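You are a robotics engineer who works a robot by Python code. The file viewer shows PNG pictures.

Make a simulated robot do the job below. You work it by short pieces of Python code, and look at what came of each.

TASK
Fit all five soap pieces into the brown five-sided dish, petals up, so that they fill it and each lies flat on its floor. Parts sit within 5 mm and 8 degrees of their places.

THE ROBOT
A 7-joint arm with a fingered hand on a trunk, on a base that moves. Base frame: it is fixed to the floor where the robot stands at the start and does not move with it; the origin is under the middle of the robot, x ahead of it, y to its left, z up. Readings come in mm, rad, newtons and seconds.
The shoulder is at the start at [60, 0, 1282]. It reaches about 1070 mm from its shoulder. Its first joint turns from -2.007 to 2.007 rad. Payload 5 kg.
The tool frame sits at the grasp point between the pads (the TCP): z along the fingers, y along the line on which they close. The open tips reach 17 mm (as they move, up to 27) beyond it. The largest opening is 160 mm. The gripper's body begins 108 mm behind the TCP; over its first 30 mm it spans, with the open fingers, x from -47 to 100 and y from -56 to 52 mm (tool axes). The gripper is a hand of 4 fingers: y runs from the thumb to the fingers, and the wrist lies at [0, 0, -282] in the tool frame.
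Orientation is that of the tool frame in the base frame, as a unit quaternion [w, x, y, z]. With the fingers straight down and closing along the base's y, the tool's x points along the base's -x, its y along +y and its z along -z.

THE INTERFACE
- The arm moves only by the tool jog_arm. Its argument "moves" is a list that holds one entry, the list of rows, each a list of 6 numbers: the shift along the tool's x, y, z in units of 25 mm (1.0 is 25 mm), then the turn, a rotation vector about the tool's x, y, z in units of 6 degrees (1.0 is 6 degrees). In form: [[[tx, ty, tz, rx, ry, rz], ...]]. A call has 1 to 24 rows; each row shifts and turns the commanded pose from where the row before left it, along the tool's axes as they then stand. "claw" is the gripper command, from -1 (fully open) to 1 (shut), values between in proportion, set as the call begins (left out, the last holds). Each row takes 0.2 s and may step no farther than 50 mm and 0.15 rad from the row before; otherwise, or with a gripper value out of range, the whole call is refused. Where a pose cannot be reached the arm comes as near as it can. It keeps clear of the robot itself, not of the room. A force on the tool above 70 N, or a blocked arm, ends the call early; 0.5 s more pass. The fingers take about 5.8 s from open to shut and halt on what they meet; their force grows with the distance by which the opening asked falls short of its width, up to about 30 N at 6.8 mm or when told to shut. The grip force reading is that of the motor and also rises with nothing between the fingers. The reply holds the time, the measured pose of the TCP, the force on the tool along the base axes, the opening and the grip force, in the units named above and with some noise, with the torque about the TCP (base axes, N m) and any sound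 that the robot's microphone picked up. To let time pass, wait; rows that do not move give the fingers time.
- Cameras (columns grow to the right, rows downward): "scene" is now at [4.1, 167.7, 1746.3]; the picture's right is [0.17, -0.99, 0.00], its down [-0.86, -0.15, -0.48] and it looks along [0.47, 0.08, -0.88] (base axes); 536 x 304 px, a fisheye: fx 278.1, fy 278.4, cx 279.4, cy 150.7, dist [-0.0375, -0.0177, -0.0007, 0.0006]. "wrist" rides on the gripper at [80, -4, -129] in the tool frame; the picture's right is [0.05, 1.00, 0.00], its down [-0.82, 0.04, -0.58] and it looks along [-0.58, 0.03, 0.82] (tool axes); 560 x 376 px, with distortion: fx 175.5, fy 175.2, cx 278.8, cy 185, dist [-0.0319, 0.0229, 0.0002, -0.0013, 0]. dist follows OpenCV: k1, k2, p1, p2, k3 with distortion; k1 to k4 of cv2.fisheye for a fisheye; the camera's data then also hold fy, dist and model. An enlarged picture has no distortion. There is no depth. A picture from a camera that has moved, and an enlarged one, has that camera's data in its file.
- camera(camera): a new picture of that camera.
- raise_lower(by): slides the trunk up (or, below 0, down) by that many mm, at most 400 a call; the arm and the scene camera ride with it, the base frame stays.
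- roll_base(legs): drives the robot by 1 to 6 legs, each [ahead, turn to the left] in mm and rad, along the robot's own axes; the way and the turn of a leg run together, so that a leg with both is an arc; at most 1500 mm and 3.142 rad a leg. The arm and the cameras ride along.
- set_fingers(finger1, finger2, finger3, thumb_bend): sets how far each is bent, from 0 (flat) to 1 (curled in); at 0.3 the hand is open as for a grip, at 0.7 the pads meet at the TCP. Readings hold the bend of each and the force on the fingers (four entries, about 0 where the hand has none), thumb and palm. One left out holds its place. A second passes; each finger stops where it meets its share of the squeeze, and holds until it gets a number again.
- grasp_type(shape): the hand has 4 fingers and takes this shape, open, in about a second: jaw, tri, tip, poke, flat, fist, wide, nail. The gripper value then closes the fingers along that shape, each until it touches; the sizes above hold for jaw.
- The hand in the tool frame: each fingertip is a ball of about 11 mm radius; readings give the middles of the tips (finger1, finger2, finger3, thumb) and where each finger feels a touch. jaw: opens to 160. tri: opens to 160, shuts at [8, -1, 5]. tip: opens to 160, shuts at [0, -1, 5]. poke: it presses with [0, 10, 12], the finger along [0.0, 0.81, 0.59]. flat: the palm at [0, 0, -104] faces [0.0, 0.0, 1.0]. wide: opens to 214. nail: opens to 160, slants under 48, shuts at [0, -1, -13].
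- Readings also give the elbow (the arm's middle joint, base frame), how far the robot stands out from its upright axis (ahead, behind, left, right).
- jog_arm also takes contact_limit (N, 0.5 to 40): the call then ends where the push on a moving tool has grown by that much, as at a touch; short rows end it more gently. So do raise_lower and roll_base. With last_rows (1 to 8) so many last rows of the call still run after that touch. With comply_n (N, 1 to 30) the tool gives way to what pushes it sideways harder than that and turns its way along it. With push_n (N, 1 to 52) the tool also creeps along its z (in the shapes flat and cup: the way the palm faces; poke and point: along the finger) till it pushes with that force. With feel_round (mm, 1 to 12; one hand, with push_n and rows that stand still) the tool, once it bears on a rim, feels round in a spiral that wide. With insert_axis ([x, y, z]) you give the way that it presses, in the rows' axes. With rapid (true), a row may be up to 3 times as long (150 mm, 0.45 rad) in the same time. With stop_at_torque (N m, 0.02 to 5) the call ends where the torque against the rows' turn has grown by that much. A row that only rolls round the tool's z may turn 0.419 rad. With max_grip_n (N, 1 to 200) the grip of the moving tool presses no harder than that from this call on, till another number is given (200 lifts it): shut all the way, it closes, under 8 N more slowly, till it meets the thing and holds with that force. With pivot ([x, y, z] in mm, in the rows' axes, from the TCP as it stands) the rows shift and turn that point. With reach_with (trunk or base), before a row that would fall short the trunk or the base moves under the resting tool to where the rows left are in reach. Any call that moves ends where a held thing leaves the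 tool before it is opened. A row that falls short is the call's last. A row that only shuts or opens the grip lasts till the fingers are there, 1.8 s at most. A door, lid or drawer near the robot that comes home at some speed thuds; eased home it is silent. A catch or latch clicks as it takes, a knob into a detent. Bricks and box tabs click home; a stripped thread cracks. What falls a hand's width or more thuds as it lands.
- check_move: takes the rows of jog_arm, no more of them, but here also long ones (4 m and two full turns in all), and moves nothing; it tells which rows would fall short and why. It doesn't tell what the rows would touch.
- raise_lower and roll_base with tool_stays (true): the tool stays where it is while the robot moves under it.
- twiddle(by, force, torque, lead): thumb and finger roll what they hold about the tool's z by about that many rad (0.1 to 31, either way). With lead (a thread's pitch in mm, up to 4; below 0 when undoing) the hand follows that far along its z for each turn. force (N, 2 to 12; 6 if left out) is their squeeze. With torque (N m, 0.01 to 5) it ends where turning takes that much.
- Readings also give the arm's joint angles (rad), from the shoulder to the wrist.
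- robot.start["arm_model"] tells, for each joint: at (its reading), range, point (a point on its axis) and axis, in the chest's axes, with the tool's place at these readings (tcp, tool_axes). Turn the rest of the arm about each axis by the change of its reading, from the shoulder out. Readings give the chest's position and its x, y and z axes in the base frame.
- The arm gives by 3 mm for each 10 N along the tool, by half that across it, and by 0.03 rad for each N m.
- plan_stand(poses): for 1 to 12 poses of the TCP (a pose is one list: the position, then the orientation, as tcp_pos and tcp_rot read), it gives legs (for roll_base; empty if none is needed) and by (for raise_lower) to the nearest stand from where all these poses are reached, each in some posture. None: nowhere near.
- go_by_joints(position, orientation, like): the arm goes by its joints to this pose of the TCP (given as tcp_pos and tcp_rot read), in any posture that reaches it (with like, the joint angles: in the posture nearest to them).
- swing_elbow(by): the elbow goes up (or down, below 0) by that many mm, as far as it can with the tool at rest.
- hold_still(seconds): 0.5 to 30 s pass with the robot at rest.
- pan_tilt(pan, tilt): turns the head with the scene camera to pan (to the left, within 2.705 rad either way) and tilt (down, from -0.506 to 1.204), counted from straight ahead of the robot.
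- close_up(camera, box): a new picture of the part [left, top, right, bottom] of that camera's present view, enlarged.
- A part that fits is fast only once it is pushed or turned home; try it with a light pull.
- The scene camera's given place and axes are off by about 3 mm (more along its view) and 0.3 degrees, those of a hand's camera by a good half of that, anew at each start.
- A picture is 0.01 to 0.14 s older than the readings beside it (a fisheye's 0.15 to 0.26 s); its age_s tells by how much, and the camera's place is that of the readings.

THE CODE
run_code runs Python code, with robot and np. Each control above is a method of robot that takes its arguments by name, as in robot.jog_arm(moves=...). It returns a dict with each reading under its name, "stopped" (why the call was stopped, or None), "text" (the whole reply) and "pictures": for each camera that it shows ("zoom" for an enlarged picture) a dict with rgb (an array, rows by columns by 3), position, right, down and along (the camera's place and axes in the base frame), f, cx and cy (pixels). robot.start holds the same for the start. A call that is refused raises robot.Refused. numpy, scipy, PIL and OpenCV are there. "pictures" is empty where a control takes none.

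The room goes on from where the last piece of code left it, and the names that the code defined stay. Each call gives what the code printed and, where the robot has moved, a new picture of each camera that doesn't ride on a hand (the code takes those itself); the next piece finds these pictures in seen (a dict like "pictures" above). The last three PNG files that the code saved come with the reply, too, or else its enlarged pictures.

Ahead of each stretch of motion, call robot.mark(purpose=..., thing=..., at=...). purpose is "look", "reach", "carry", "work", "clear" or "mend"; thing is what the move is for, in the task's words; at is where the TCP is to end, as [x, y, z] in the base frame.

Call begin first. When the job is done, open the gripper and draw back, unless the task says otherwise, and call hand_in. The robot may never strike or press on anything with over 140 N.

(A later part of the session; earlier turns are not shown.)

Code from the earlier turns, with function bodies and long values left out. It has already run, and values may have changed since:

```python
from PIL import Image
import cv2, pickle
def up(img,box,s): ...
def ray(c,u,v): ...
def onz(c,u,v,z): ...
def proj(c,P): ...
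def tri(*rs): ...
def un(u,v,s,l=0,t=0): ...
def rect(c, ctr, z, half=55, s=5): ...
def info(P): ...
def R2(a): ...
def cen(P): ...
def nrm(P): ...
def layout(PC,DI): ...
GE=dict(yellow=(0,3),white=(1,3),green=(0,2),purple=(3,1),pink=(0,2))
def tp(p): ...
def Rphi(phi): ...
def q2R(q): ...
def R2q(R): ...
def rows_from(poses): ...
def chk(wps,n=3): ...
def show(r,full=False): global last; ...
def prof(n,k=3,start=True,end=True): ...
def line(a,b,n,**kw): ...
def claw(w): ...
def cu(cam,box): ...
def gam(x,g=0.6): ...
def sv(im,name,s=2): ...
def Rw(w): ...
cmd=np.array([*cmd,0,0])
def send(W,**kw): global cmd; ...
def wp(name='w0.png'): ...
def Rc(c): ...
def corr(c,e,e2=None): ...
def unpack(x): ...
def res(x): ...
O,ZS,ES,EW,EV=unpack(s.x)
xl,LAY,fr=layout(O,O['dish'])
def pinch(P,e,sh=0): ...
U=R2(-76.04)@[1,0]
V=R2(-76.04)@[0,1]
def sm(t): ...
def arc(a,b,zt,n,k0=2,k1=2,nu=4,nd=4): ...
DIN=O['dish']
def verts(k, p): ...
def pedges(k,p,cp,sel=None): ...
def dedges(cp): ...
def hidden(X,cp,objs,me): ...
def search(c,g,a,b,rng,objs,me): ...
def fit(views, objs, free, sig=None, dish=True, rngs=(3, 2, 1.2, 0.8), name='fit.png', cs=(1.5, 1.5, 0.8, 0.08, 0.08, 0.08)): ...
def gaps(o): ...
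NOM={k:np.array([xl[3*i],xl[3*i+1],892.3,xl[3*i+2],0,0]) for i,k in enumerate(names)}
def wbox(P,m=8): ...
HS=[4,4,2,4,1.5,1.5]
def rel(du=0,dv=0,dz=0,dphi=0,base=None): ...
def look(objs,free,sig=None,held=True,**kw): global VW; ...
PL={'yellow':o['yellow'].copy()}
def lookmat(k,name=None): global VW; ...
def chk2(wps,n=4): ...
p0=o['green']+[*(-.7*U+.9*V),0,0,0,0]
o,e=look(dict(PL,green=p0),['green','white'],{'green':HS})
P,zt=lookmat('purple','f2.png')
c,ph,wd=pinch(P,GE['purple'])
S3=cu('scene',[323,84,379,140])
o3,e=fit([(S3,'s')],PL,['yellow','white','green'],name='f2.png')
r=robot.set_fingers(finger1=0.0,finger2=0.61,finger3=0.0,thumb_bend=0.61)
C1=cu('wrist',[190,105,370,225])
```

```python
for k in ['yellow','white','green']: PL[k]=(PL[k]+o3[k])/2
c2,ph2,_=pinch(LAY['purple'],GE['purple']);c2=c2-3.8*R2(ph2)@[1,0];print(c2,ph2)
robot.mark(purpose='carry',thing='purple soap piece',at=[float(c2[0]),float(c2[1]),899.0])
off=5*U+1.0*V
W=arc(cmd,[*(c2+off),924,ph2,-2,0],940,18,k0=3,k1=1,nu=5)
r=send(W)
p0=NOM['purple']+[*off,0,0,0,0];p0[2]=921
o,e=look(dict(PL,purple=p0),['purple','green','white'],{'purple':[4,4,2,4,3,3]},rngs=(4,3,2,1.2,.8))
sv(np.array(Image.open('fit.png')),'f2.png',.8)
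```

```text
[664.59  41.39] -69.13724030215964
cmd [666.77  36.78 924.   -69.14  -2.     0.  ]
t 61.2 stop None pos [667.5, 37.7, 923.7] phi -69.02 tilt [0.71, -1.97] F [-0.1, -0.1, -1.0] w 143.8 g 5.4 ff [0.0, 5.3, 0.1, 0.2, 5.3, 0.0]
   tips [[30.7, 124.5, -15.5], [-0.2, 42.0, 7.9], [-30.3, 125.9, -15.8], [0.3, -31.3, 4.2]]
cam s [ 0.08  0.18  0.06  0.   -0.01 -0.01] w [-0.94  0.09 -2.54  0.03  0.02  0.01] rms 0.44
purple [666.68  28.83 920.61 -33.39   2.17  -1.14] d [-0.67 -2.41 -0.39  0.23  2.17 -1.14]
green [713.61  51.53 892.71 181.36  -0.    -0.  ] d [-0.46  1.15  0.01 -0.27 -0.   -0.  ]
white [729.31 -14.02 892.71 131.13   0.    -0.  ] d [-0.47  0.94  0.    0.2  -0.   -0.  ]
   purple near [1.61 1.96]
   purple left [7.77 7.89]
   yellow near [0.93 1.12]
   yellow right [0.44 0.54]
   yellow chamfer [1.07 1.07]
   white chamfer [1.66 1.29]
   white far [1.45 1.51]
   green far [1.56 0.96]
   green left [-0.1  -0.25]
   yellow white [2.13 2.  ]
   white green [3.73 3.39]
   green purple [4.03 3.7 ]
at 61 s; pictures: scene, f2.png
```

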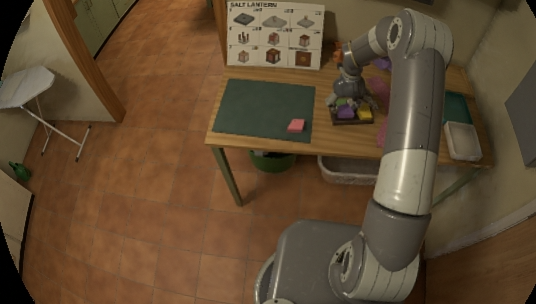

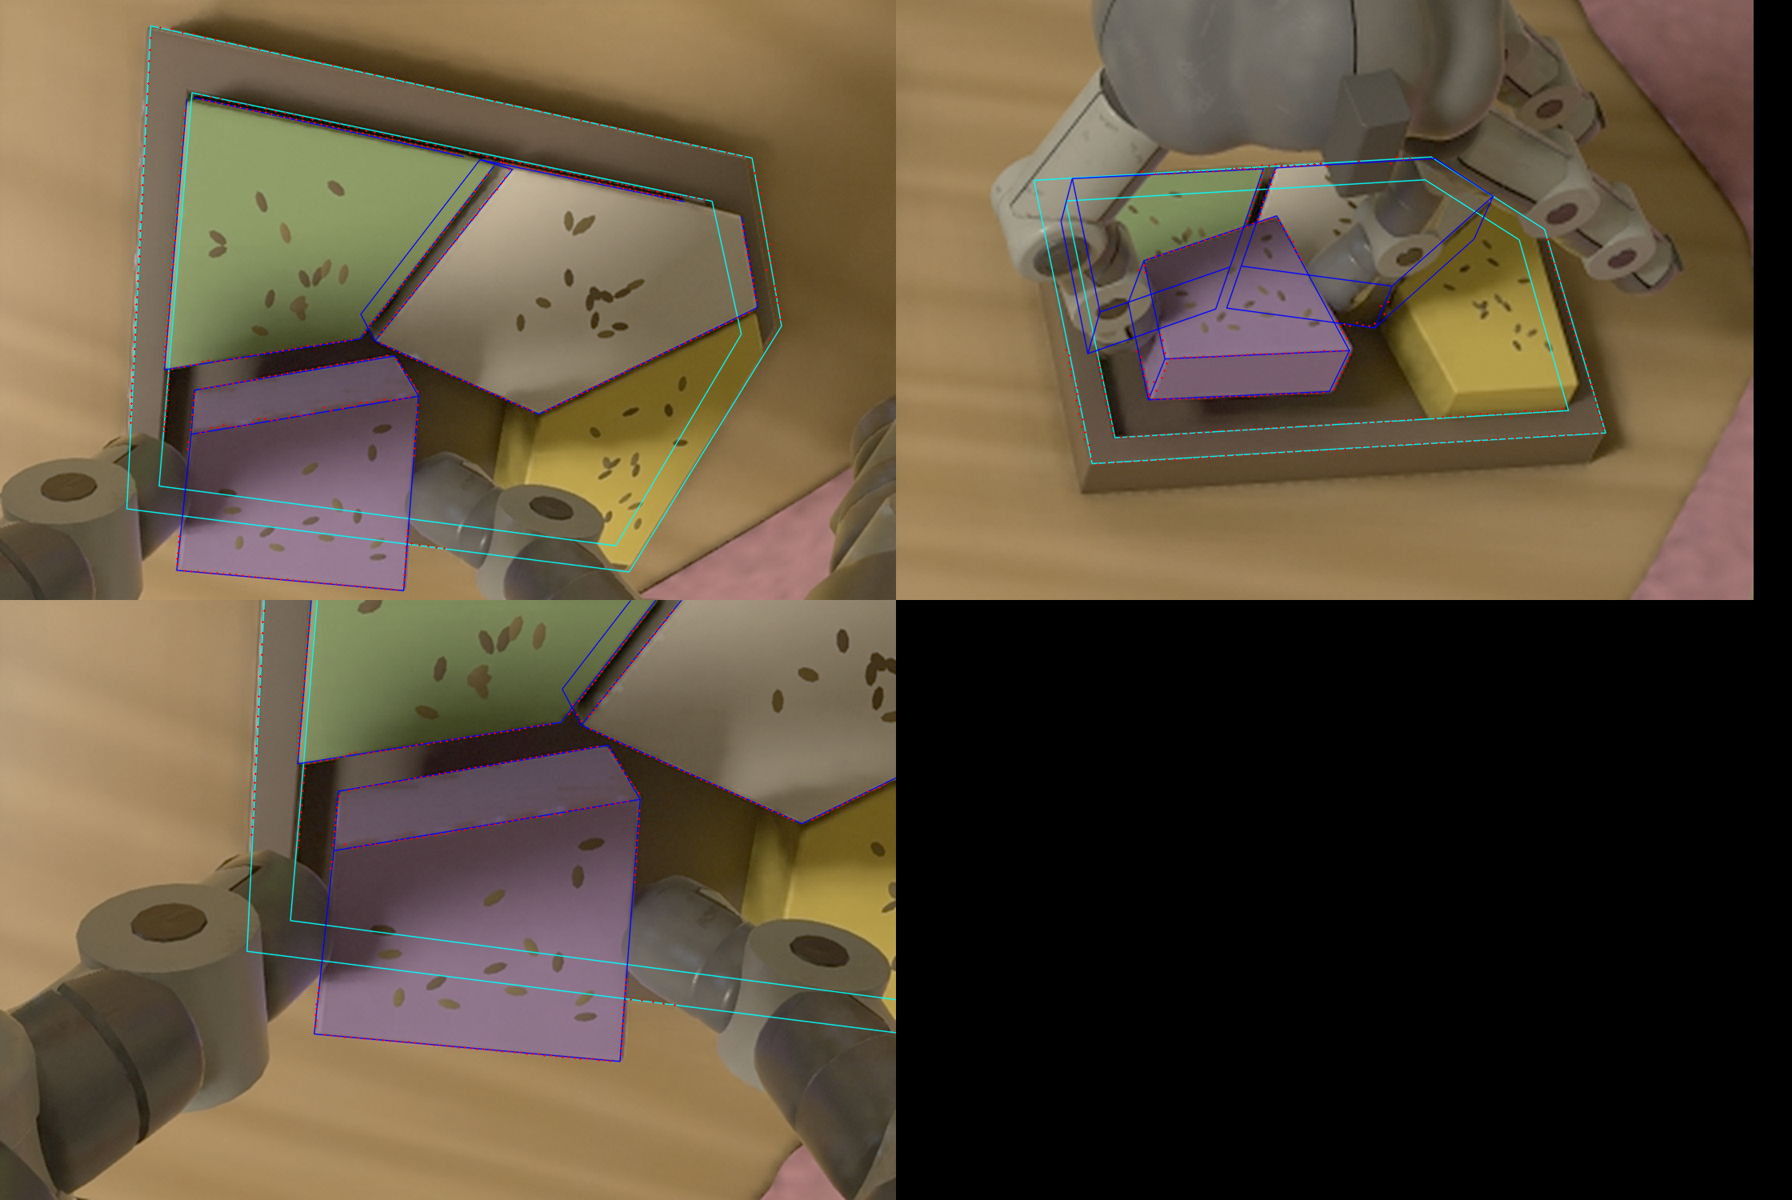

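```python
def sep(A,B):
    return max(max(np.min((B-A[i])@n) for i,n in enumerate(nrm(A))),max(np.min((A-B[i])@n) for i,n in enumerate(nrm(B))))
def clear(k,p,o):
    A=verts(k,p)[1][:,:2]
    d={j:round(float(sep(A,verts(j,q)[0][:,:2])),1) for j,q in o.items() if j!=k}
    d.update({n:round(float(np.min(-(A-DIN[i])@nrm(DIN)[i])),1) for i,n in [(0,'near'),(4,'left')]})
    return d
pf=o['purple'].copy();pf[4:]=0
for du,dv in [(0,0),(-3,.5),(-4,.5),(-5,.5),(-6,.5),(-8,-.4)]:
    print(du,dv,clear('purple',pf+[*(du*U+dv*V),0,-.3,0,0],o))
```

```text
0 0 {'yellow': 40.3, 'white': 0.6, 'green': 4.6, 'near': 1.1, 'left': 8.5}
-3 0.5 {'yellow': 43.2, 'white': 0.8, 'green': 3.2, 'near': 1.6, 'left': 5.5}
-4 0.5 {'yellow': 44.1, 'white': 1.1, 'green': 2.9, 'near': 1.6, 'left': 4.5}
-5 0.5 {'yellow': 45.1, 'white': 1.3, 'green': 2.6, 'near': 1.6, 'left': 3.5}
-6 0.5 {'yellow': 46.1, 'white': 1.6, 'green': 2.3, 'near': 1.6, 'left': 2.5}
-8 -0.4 {'yellow': 48.2, 'white': 3.1, 'green': 2.5, 'near': 0.7, 'left': 0.5}
at 61 s; pictures: none, as the robot has not moved
```

```python
tl=np.array([0,0,0,0,-1.6,-1.8])
r=send([rel(-3,-.4,-.7,-.1)+tl*.5,rel(-5.8,-.8,-2.5,-.3)+tl,rel(-6,-.6,-7,-.3)+tl,rel(-6,.2,-12,-.3)+tl,rel(-6,.7,-16,-.3)+tl],contact_limit=2)
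p0=pf+[*(-6*U+.7*V),-16,-.3,0,0]
o,e=look(dict(PL,purple=p0),['purple','green','white'],{'purple':[4,4,2,4,3,3]})
print(clear('purple',o['purple'],o))
```

```text
cmd [666.    42.77 908.   -69.44  -3.6   -1.8 ]
t 62.6 stop None pos [667.0, 43.0, 906.6] phi -69.42 tilt [-0.32, -4.02] F [-0.2, 1.4, -0.2] w 143.8 g 5.6 ff [0.1, 5.3, 0.1, 0.1, 5.3, 0.1]
   tips [[30.7, 124.5, -15.5], [-0.2, 42.0, 7.9], [-30.3, 125.9, -15.8], [0.3, -31.3, 4.2]]
cam s [-0.    0.1   0.03  0.01 -0.01 -0.01] w [-0.92 -0.55 -1.26  0.02  0.02  0.01] rms 0.48
purple [667.05  34.43 905.87 -33.85   0.04  -0.08] d [ 1.14 -0.39  1.26 -0.16  0.04 -0.08]
green [714.04  51.58 892.7  180.95  -0.    -0.  ] d [-0.04  1.2   0.   -0.67 -0.   -0.  ]
white [730.01 -14.17 892.71 131.12  -0.01  -0.  ] d [ 0.22  0.79  0.01  0.19 -0.01 -0.  ]
   purple near [2.93 2.78]
   purple left [3.26 3.09]
   yellow near [0.93 1.12]
   yellow right [0.44 0.54]
   yellow chamfer [1.07 1.07]
   white chamfer [1.   0.62]
   white far [0.82 0.87]
   green far [1.42 0.35]
   green left [ 0.11 -0.43]
   yellow white [2.42 2.3 ]
   white green [3.59 3.56]
   green purple [1.92 1.65]
{'yellow': 45.3, 'white': 0.9, 'green': 1.6, 'near': 2.8, 'left': 3.1}
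at 63 s; pictures: scene
```

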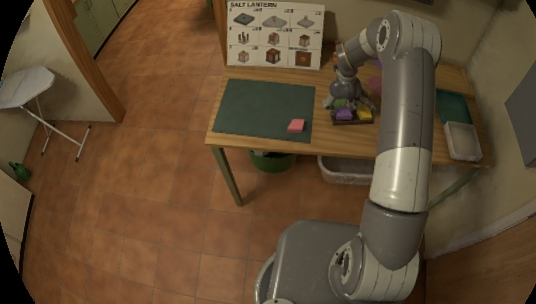

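```python
du,dv,dz,dp=-3.2,-2.2,-8.2,.15
r=send([rel(-.7,-.5,-2.5),rel(-1.2,-.9,-5,dp),rel(-2.3,-1.6,-7.2,dp),rel(du,dv,dz,dp)],contact_limit=2.5)
p0=o['purple']+[*(du*U+dv*V),dz,dp,0,0]
o,e=look(dict(PL,purple=p0),['purple','green','white'],{'purple':[4,4,2,4,3,3]})
print(clear('purple',o['purple'],o))
```

```text
cmd [663.1   45.34 899.8  -69.29  -3.6   -1.8 ]
t 63.7 stop None pos [663.0, 46.0, 899.4] phi -69.30 tilt [-0.3, -4.13] F [1.0, -0.8, 0.1] w 143.7 g 5.8 ff [0.0, 5.6, 0.0, 0.1, 5.2, 0.0]
   tips [[30.7, 124.5, -15.5], [0.2, 43.1, 7.7], [-30.3, 125.9, -15.8], [0.3, -31.3, 4.2]]
cam s [-0.02  0.18  0.04  0.01 -0.   -0.01] w [-1.37 -0.98 -1.48  0.01  0.02  0.01] rms 0.53
purple [664.93  36.26 897.   -34.01   0.37   0.85] d [ 0.78 -0.75 -0.67 -0.31  0.33  0.93]
green [713.95  51.56 892.7  180.94   0.     0.  ] d [-0.13  1.17  0.   -0.69  0.    0.  ]
white [730.03 -14.08 892.72 131.24  -0.    -0.  ] d [ 0.24  0.88  0.01  0.31 -0.   -0.  ]
   purple near [1.06 0.74]
   purple left [0.79 0.52]
   yellow near [0.93 1.12]
   yellow right [0.44 0.54]
   yellow chamfer [1.07 1.07]
   white chamfer [0.97 0.65]
   white far [0.71 0.88]
   green far [1.52 0.44]
   green left [ 0.12 -0.44]
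   yellow white [2.58 2.35]
   white green [3.43 3.5 ]
   green purple [2.85 2.71]
{'yellow': 48.2, 'white': 3.4, 'green': 2.7, 'near': 0.7, 'left': 0.5}
at 64 s; pictures: scene
```

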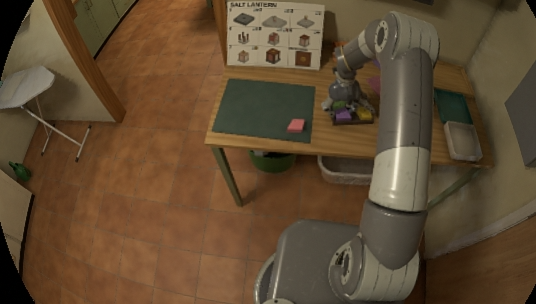

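```python
robot.mark(purpose='clear',thing='purple soap piece',at=[float(x) for x in cmd[:3]])
print(last['bend'])
r=robot.set_fingers(finger2=0.505,thumb_bend=0.57);show(r)
p0=o['purple'].copy();p0[2]=892.6;p0[4:]=0
o,e=look(dict(PL,purple=p0),['purple','green','white','yellow'],{'purple':HS})
print(clear('pink',NOM['pink'],o))
sv(gam(VW[0][0]['rgb']),'a1.png');sv(gam(VW[1][0]['rgb'])[130:400,60:460],'a2.png',3)
```

```text
[0.02, 0.54, 0.0, 0.61]
t 64.7 stop None pos [662.7, 45.8, 899.6] phi -69.42 tilt [-0.32, -4.02] F [-0.6, 0.8, 0.0] w 153.6 g 0.1 ff [0.1, 0.1, 0.0, 0.1, 0.0, 0.1]
   tips [[30.7, 124.5, -15.5], [-0.1, 50.3, 7.2], [-30.3, 125.9, -15.8], [0.1, -41.1, 3.4]]
cam s [ 0.18  0.23 -0.04  0.02  0.01  0.01] w [-1.98 -1.05 -1.87 -0.01  0.01  0.01] rms 0.51
purple [664.81  36.27 893.06 -33.77  -0.01   0.51] d [-0.12  0.01  0.46  0.23 -0.01  0.51]
green [713.54  51.51 892.71 181.14   0.     0.  ] d [-0.53  1.13  0.01 -0.48  0.    0.  ]
white [729.48 -14.03 892.71 131.1   -0.    -0.  ] d [-0.31  0.93  0.01  0.17 -0.   -0.  ]
yellow [699.09 -57.65 892.48  58.93   0.    -0.  ] d [-0.33  0.62 -0.    0.34  0.   -0.  ]
   purple near [0.92 0.85]
   purple left [0.88 0.76]
   yellow near [0.65 1.08]
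   yellow right [0.93 1.44]
   yellow chamfer [1.75 1.82]
   white chamfer [1.54 1.15]
   white far [1.32 1.35]
   green far [1.78 0.94]
   green left [-0.02 -0.38]
   yellow white [1.66 1.89]
   white green [3.53 3.34]
   green purple [2.51 2.34]
{'yellow': 1.4, 'white': 1.4, 'green': 3.6, 'purple': 1.9, 'near': 1.3, 'left': 49.5}
at 65 s; pictures: scene, a1.png, a2.png
```

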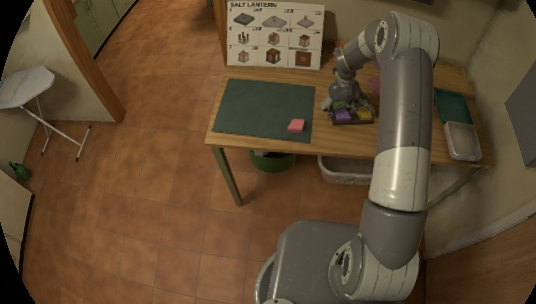

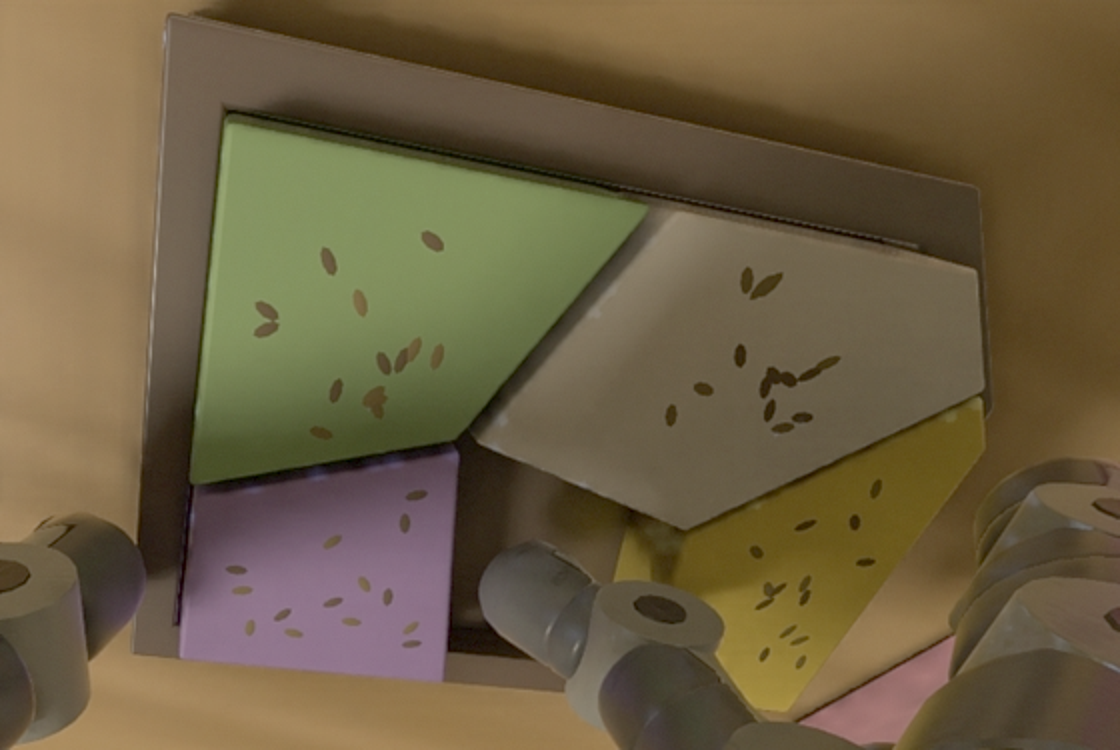

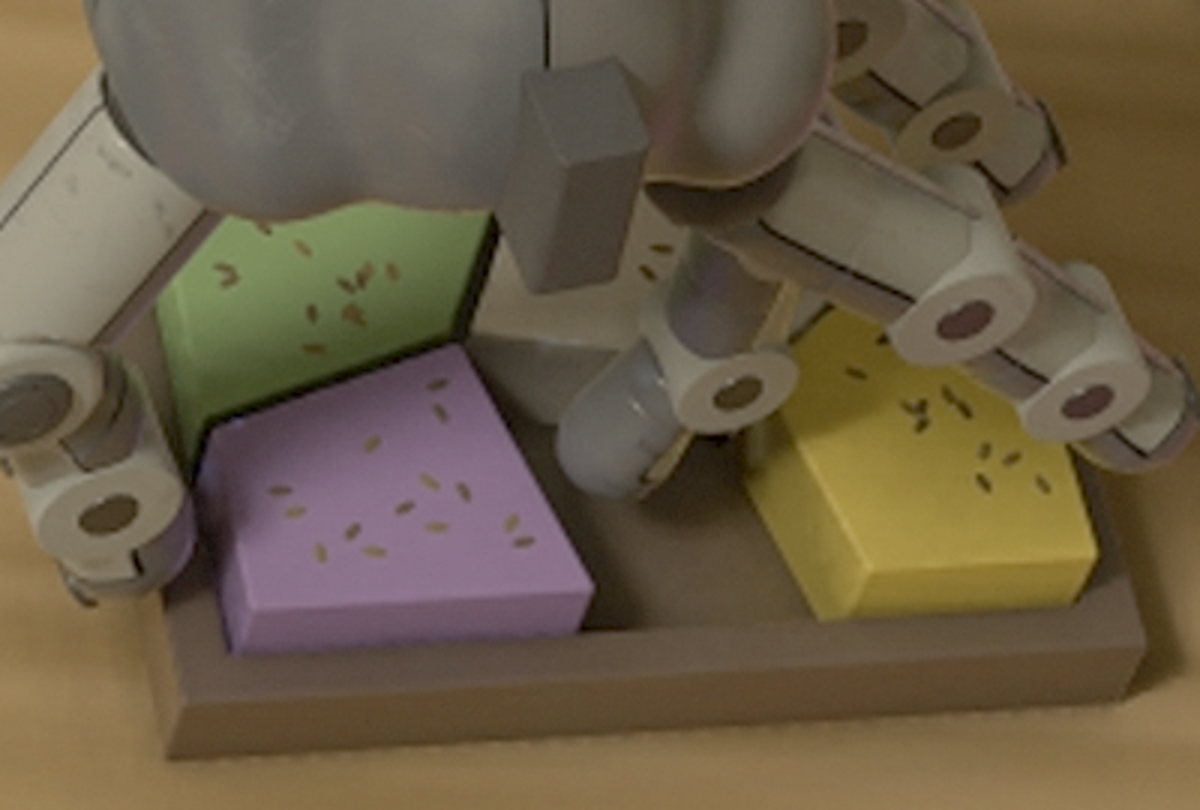

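```python
for k in ['purple']: PL[k]=o[k].copy();PL[k][4:]=0;PL[k][2]=892.7
def drawballs(c,tips,org,R,s=2,rs=(11,11,11,13)):
    im=cv2.resize(gam(c['rgb']),None,fx=s,fy=s,interpolation=cv2.INTER_CUBIC)
    for t,r_ in zip(tips,rs):
        C=org+R@t;d=C-c['position'];d/=np.linalg.norm(d);a=np.cross(d,[0,0,1]);a/=np.linalg.norm(a);b=np.cross(d,a)
        th=np.linspace(0,6.283,60);Pp=C+r_*(np.cos(th)[:,None]*a+np.sin(th)[:,None]*b)
        cv2.polylines(im,[((proj(c,Pp)+.5)*s).astype(np.int32)],True,(255,0,0),1,cv2.LINE_AA)
    return im
cw=corr(VW[2][0],EW,e);R=q2R(last['tcp_rot']);org=VW[2][0]['position']+e[:3]-R@[80,-4,-129];print(org,cmd)
sv(drawballs(cw,last['fingertips'],org,R),'a1.png',1)
sv(drawballs(corr(VW[1][0],ES),last['fingertips'],org,R,4)[600:1500,240:1900],'a2.png',1)
```

```text
[661.89  44.6  897.59] [663.1   45.34 899.8  -69.29  -3.6   -1.8 ]
at 65 s; pictures: a1.png, a2.png
```

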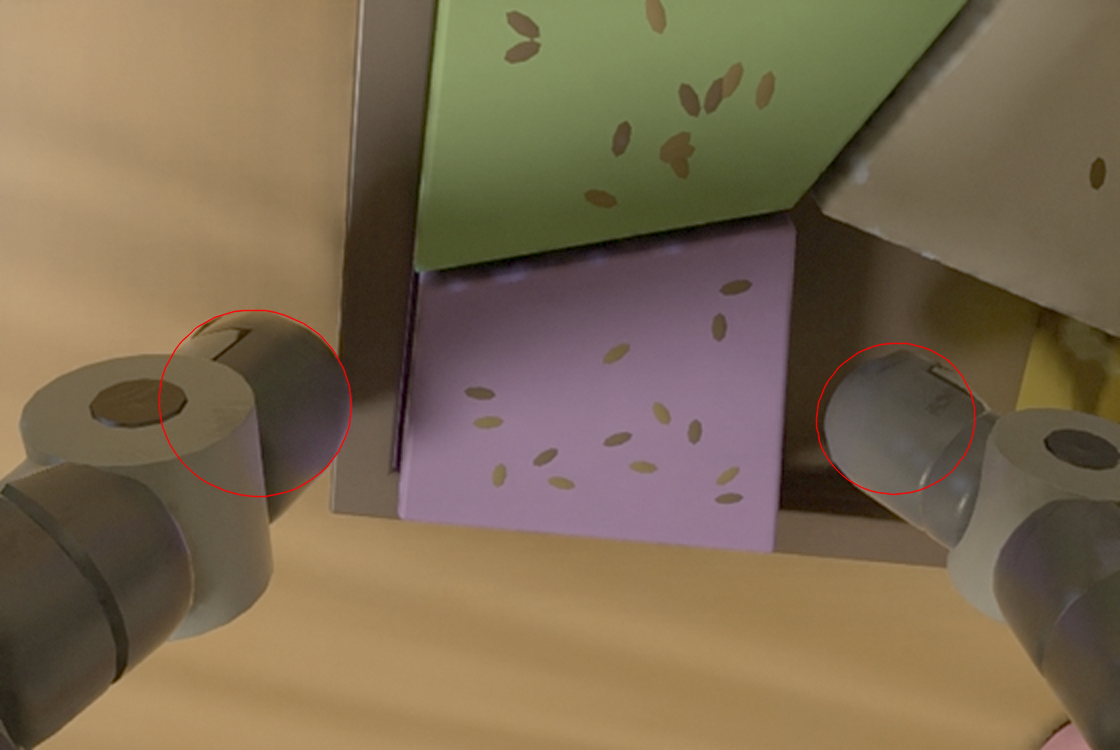

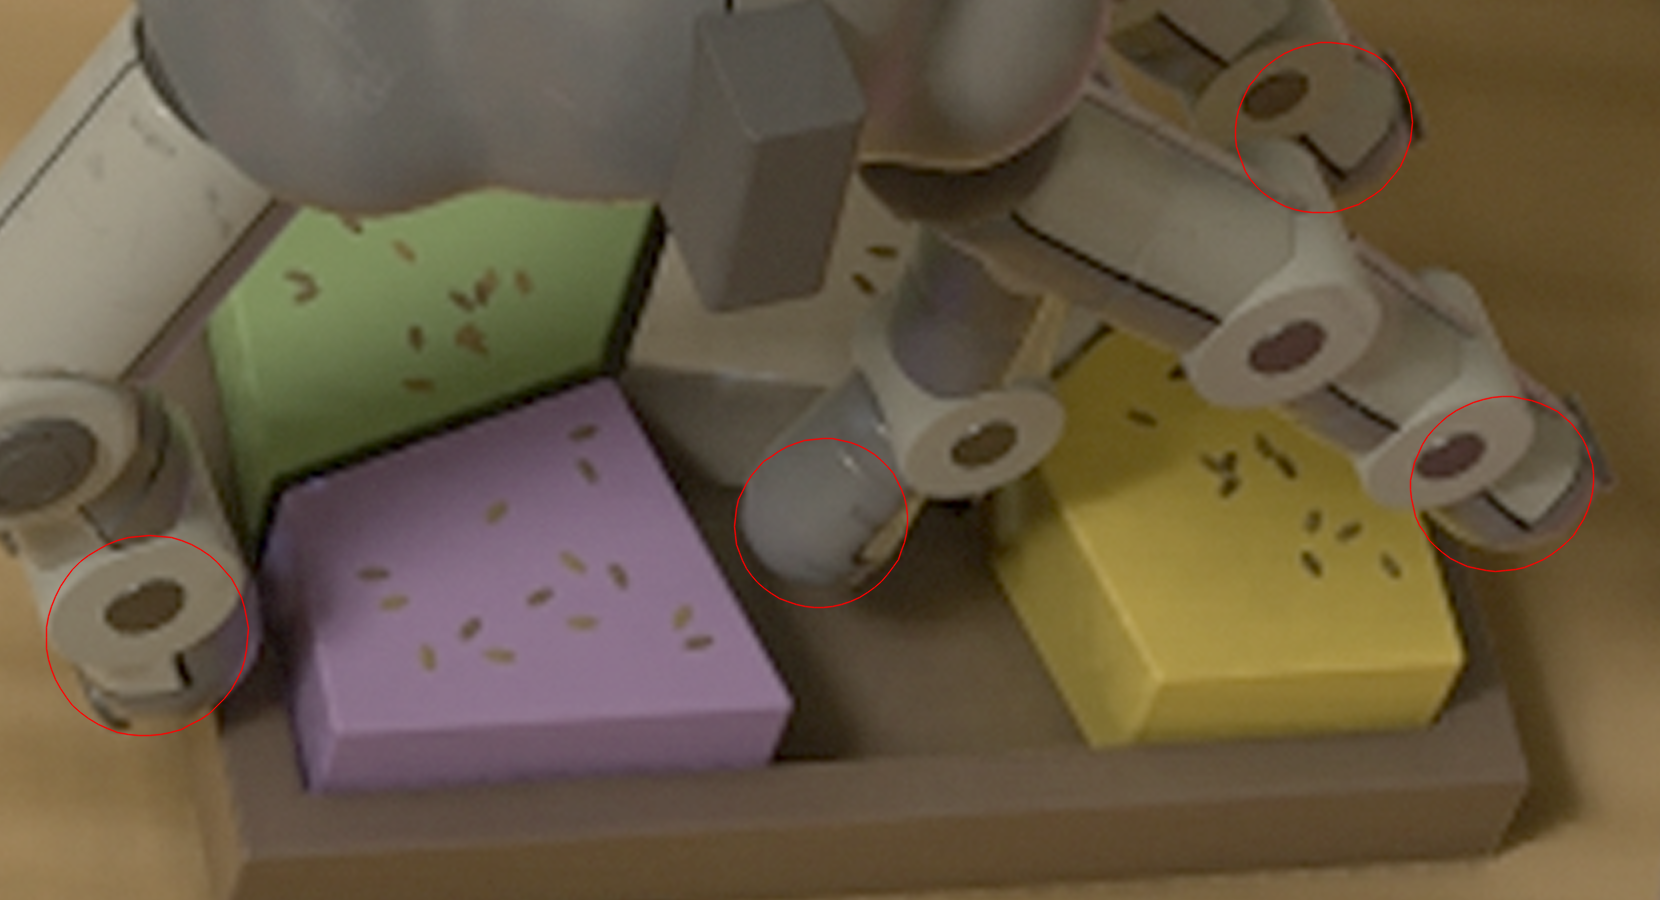

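```python
GE['pink']=(2,0)
c,ph,wd=pinch(O['pink'],GE['pink']);print(c,ph,wd)
robot.mark(purpose='reach',thing='pink soap piece',at=[float(c[0]),float(c[1]),895])
r=send(arc(cmd,[*c,920,ph,-2,0],936,17,k0=3,k1=1,nu=4,nd=3),claw=claw(64))
P,zt=lookmat('pink','f2.png');c,ph,wd=pinch(P,GE['pink']);print(c,ph,wd,zt,r['shape']);w=wp(None)
```

```text
[583.6  203.86] 8.297314415208835 43.890531494065456
cmd [583.6  203.86 920.     8.3   -2.     0.  ]
t 68.6 stop None pos [585.0, 202.8, 917.8] phi 8.28 tilt [1.85, 0.22] F [-0.6, -0.6, 0.1] w 64.3 g 0.0 ff [0.0, 0.1, 0.0, 0.1, 0.0, 0.1]
   tips [[30.7, 124.5, -15.1], [0.3, 43.0, 6.0], [-30.0, 125.3, -14.7], [0.0, -45.1, 3.8]]
cam s [0. 0. 0. 0. 0. 0.] w [ 0. -0. -0.  0. -0.  0.] rms 0.29
pink [581.72 204.88 895.25  -0.08  -0.01   0.  ] d [-0.93  1.03  2.35 -0.08 -0.01  0.  ]
[582.67 204.89] 8.214972962420433 43.89053147086547 895.2480500867451 tip
cam [ 562.8  280.2 1047.3] in tool [  79.67   -6.61 -129.86] in cmd [  78.54   -5.12 -127.56]
at 69 s; pictures: scene, f2.png
```

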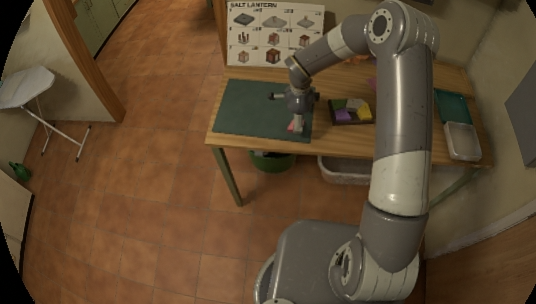

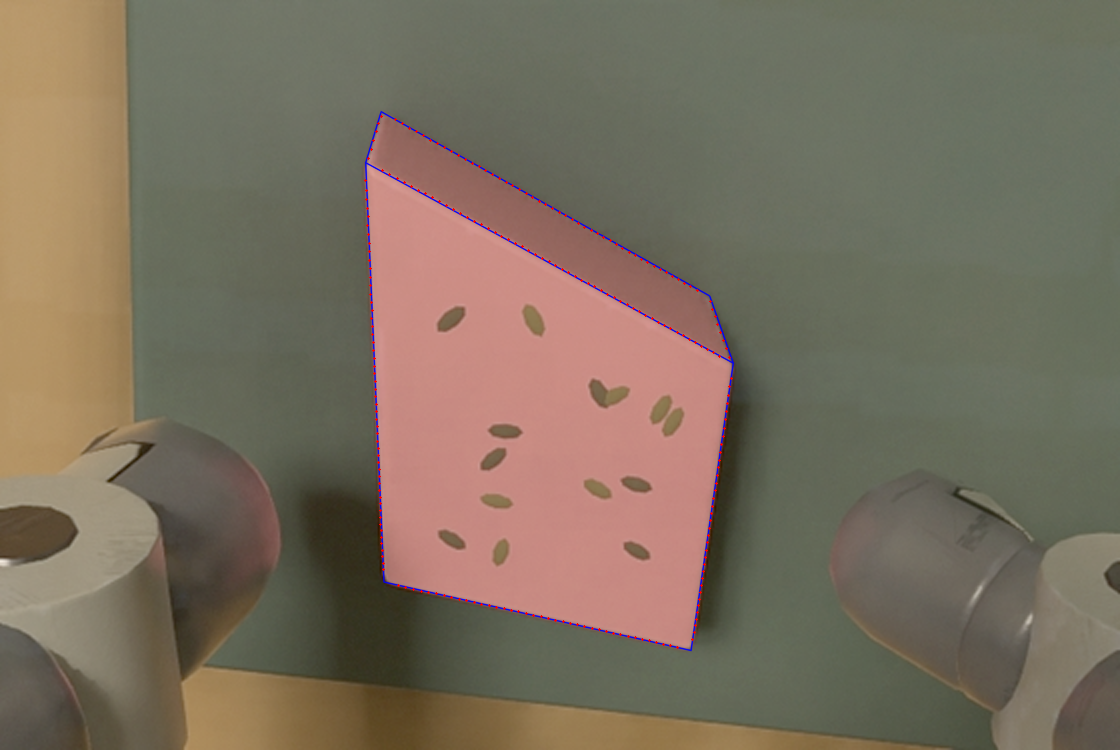

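```python
S4=cu('scene',[323,84,379,140])
o4,e=fit([(S4,'s')],PL,['yellow','white','green','purple'],name=None);gaps(o4);print(clear('pink',NOM['pink'],o4))
r=send(line(cmd,[*c,zt+.4,ph,-2,0],4,k=1),claw=claw(54))
r=send([cmd.copy()],claw=claw(wd-11),max_grip_n=9)
print(r['bend'],r.get('touch'))
assert 38<r['gripper_width']<45 and r['finger forces'][1]>5
c2,ph2,_=pinch(LAY['pink'],GE['pink']);print(c2,ph2)
robot.mark(purpose='carry',thing='pink soap piece',at=[float(c2[0]),float(c2[1]),910.0])
r=send(arc(cmd,[*c2,923,ph2,-2,0],938,16,k0=2,k1=1,nu=5))
p0=NOM['pink'].copy();p0[2]=920.5
o,e=look(dict(PL,pink=p0),['pink','purple','green','white','yellow'],{'pink':HS})
print(clear('pink',o['pink'],o))
sv(np.array(Image.open('fit.png')),'f2.png',.8)
```

```text
cam s [ 0.46 -0.27 -0.11 -0.    0.01 -0.01] w [ 0.  0. -0. -0. -0. -0.] rms 0.48
yellow [699.56 -58.58 892.48  58.81  -0.    -0.01] d [ 0.15 -0.31  0.    0.22 -0.   -0.  ]
white [730.01 -15.27 892.71 131.13  -0.     0.  ] d [ 0.22 -0.31  0.    0.2  -0.   -0.  ]
green [715.06  49.82 892.7  182.47   0.    -0.  ] d [ 0.99 -0.56  0.    0.85  0.   -0.  ]
purple [664.4   35.09 892.7  -33.42  -0.    -0.  ] d [-0.41 -1.18  0.    0.36 -0.   -0.  ]
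   purple near [0.27 0.57]
   purple left [1.87 1.99]
   yellow near [0.92 1.27]
   yellow right [-0.02  0.34]
   yellow chamfer [0.82 0.87]
   white chamfer [0.41 0.03]
   white far [1.09 1.14]
   green far [-0.18  0.49]
   green left [1.46 2.41]
   yellow white [1.55 1.63]
   white green [4.16 2.94]
   green purple [3.   3.66]
{'yellow': 2.5, 'white': 1.9, 'green': 2.9, 'purple': 1.1, 'near': 1.3, 'left': 49.5}
cmd [582.67 204.89 895.65   8.21  -2.     0.  ]
t 69.8 stop None pos [583.9, 205.4, 896.6] phi 8.28 tilt [1.85, 0.22] F [0.0, -0.1, 0.2] w 54.5 g 0.0 ff [0.0, 0.0, 0.0, 0.0, 0.0, 0.0]
   tips [[30.7, 124.5, -15.1], [-0.4, 37.7, 6.5], [-30.0, 125.3, -14.7], [0.0, -40.4, 3.9]]
cmd [582.67 204.89 895.65   8.21  -2.     0.  ]
t 71.3 stop None pos [583.8, 205.2, 896.5] phi 8.28 tilt [1.85, 0.22] F [0.1, 0.6, -0.5] w 42.0 g 8.7 ff [0.0, 7.4, 0.1, 0.1, 7.6, 0.0]
   tips [[30.7, 108.7, -2.8], [-0.3, 29.8, 5.7], [-30.0, 109.7, -4.6], [0.5, -33.8, 3.4]]
[0.15, 0.61, 0.14, 0.59] [None, [0.2, 21.8, 6.5], None, [-0.2, -23.0, 5.5]]
[679.06 -11.79] -62.846339527320026
cmd [679.06 -11.79 923.   -62.85  -2.     0.  ]
t 75.0 stop None pos [678.7, -13.9, 923.4] phi -62.93 tilt [1.01, -1.76] F [-0.3, -0.2, -0.8] w 41.5 g 9.2 ff [0.1, 7.2, 0.1, 0.1, 7.3, 0.0]
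   tips [[30.0, 94.2, 5.4], [-0.3, 29.8, 5.7], [-29.8, 95.6, 5.7], [0.5, -33.8, 3.4]]
cam s [ 0.42 -0.   -0.05  0.01  0.    0.  ] w [-0.51 -1.26 -0.96 -0.04  0.02  0.01] rms 0.51
pink [676.22 -12.54 919.9  -71.43   0.74  -0.9 ] d [-2.53 -1.65 -0.6  -0.28  0.74 -0.9 ]
purple [664.65  34.94 892.7  -33.49  -0.    -0.  ] d [-0.16 -1.33 -0.    0.29 -0.   -0.  ]
green [713.66  50.35 892.71 181.54   0.    -0.  ] d [-0.42 -0.03  0.01 -0.08  0.   -0.  ]
white [729.68 -15.64 892.71 131.16   0.    -0.  ] d [-0.11 -0.68  0.01  0.23  0.   -0.  ]
yellow [699.42 -58.83 892.48  58.89  -0.    -0.  ] d [ 0.   -0.56 -0.    0.31 -0.    0.  ]
   purple near [0.5  0.73]
   purple left [2.09 2.16]
   pink near [-0.93 -1.29]
   yellow near [0.69 1.1 ]
   yellow right [-0.28  0.19]
   yellow chamfer [0.83 0.89]
   white chamfer [0.46 0.11]
   white far [1.47 1.56]
   green far [1.68 1.29]
   green left [0.98 1.01]
   purple pink [0.97 1.31]
   pink yellow [2.9  2.34]
   yellow white [1.31 1.45]
   white pink [3.81 3.83]
   white green [4.22 3.75]
   green purple [2.52 2.44]
{'yellow': 2.3, 'white': 3.8, 'green': 4.2, 'purple': 1.0, 'near': -1.3, 'left': 50.4}
at 75 s; pictures: scene, f2.png
```

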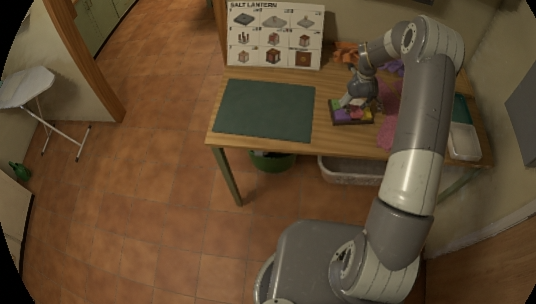

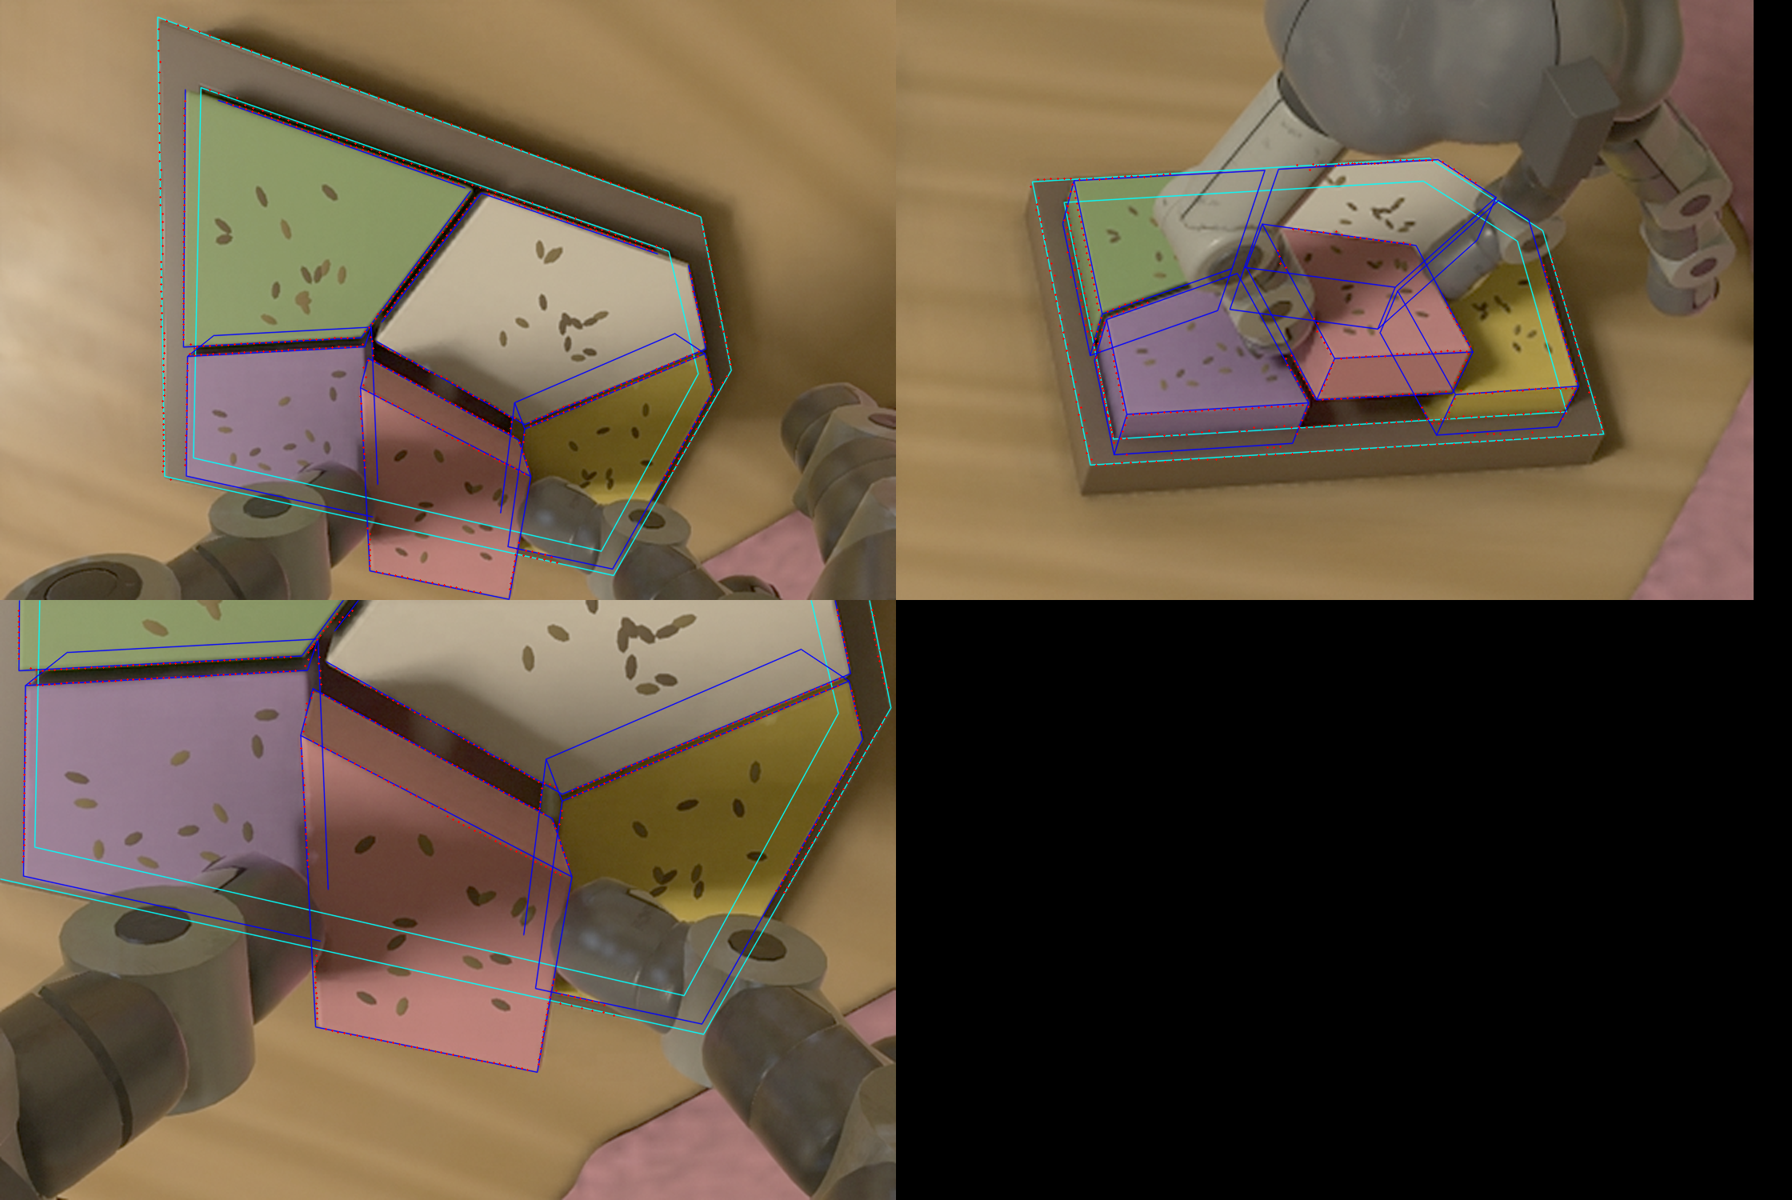

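```python
for k in ['purple','white','yellow','green']: PL[k]=o[k].copy()
a_=np.array([.89,.456]);b_=np.array([.456,-.89])
def rl(a=0,b=0,dz=0,dp=0,ty=0): return cmd+np.array([*(a*a_+b*b_),dz,dp,0,ty])
r=send([rl(1.3,.5,-1,.2,-.6),rl(1.8,.6,-3,.4,-1),rl(1.9,.6,-5.5,.4,-1),rl(2.2,.6,-8,.4,-1),rl(2.6,.6,-10,.4,-1)],contact_limit=2)
p0=o['pink']+[*(2.6*a_+.6*b_),-10,.4,0,0];p0[4:]=0
o,e=look(dict(PL,pink=p0),['pink','purple','green','white','yellow'],{'pink':HS})
print(clear('pink',o['pink'],o))
sv(gam(VW[2][0]['rgb']),'a1.png');sv(gam(VW[1][0]['rgb'])[130:400,60:460],'a2.png',3)
```

```text
cmd [681.65 -11.14 913.   -62.45  -2.    -1.  ]
t 76.4 stop None pos [682.6, -10.3, 912.3] phi -62.33 tilt [0.05, -2.11] F [-0.4, 0.1, -0.2] w 41.5 g 8.9 ff [0.1, 7.3, 0.1, 0.0, 7.2, 0.1]
   tips [[30.0, 94.2, 5.4], [-0.3, 29.8, 5.7], [-29.8, 95.6, 5.7], [0.5, -33.8, 3.4]]
cam s [ 0.21 -0.21  0.   -0.    0.   -0.01] w [-1.58 -1.5  -0.3  -0.01  0.01  0.01] rms 0.52
pink [679.54 -11.24 909.11 -70.62   0.13  -0.08] d [ 0.73  0.65 -0.79  0.41  0.13 -0.08]
purple [664.44  35.14 892.69 -33.54  -0.    -0.  ] d [-0.21  0.2  -0.01 -0.06 -0.   -0.  ]
green [713.6   50.05 892.71 181.01   0.    -0.  ] d [-0.05 -0.3   0.01 -0.54  0.    0.  ]
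white [729.83 -15.73 892.72 130.71   0.    -0.  ] d [ 0.15 -0.08  0.   -0.45 -0.   -0.  ]
yellow [699.28 -58.79 892.48  58.59  -0.    -0.  ] d [-0.14  0.04  0.   -0.3  -0.    0.  ]
   purple near [0.38 0.55]
   purple left [1.86 1.89]
   pink near [2.01 2.27]
   yellow near [0.67 0.86]
   yellow right [-0.04  0.07]
   yellow chamfer [0.91 0.91]
   white chamfer [ 0.51 -0.03]
   white far [1.59 1.25]
   green far [2.17 1.17]
   green left [1.47 0.98]
   purple pink [2.02 1.52]
   pink yellow [1.81 2.1 ]
   yellow white [1.28 1.55]
   white pink [1.73 0.66]
   white green [3.68 3.28]
   green purple [2.69 2.21]
{'yellow': 1.8, 'white': 0.7, 'green': 2.2, 'purple': 1.5, 'near': 2.0, 'left': 49.7}
at 76 s; pictures: scene, a1.png, a2.png
```

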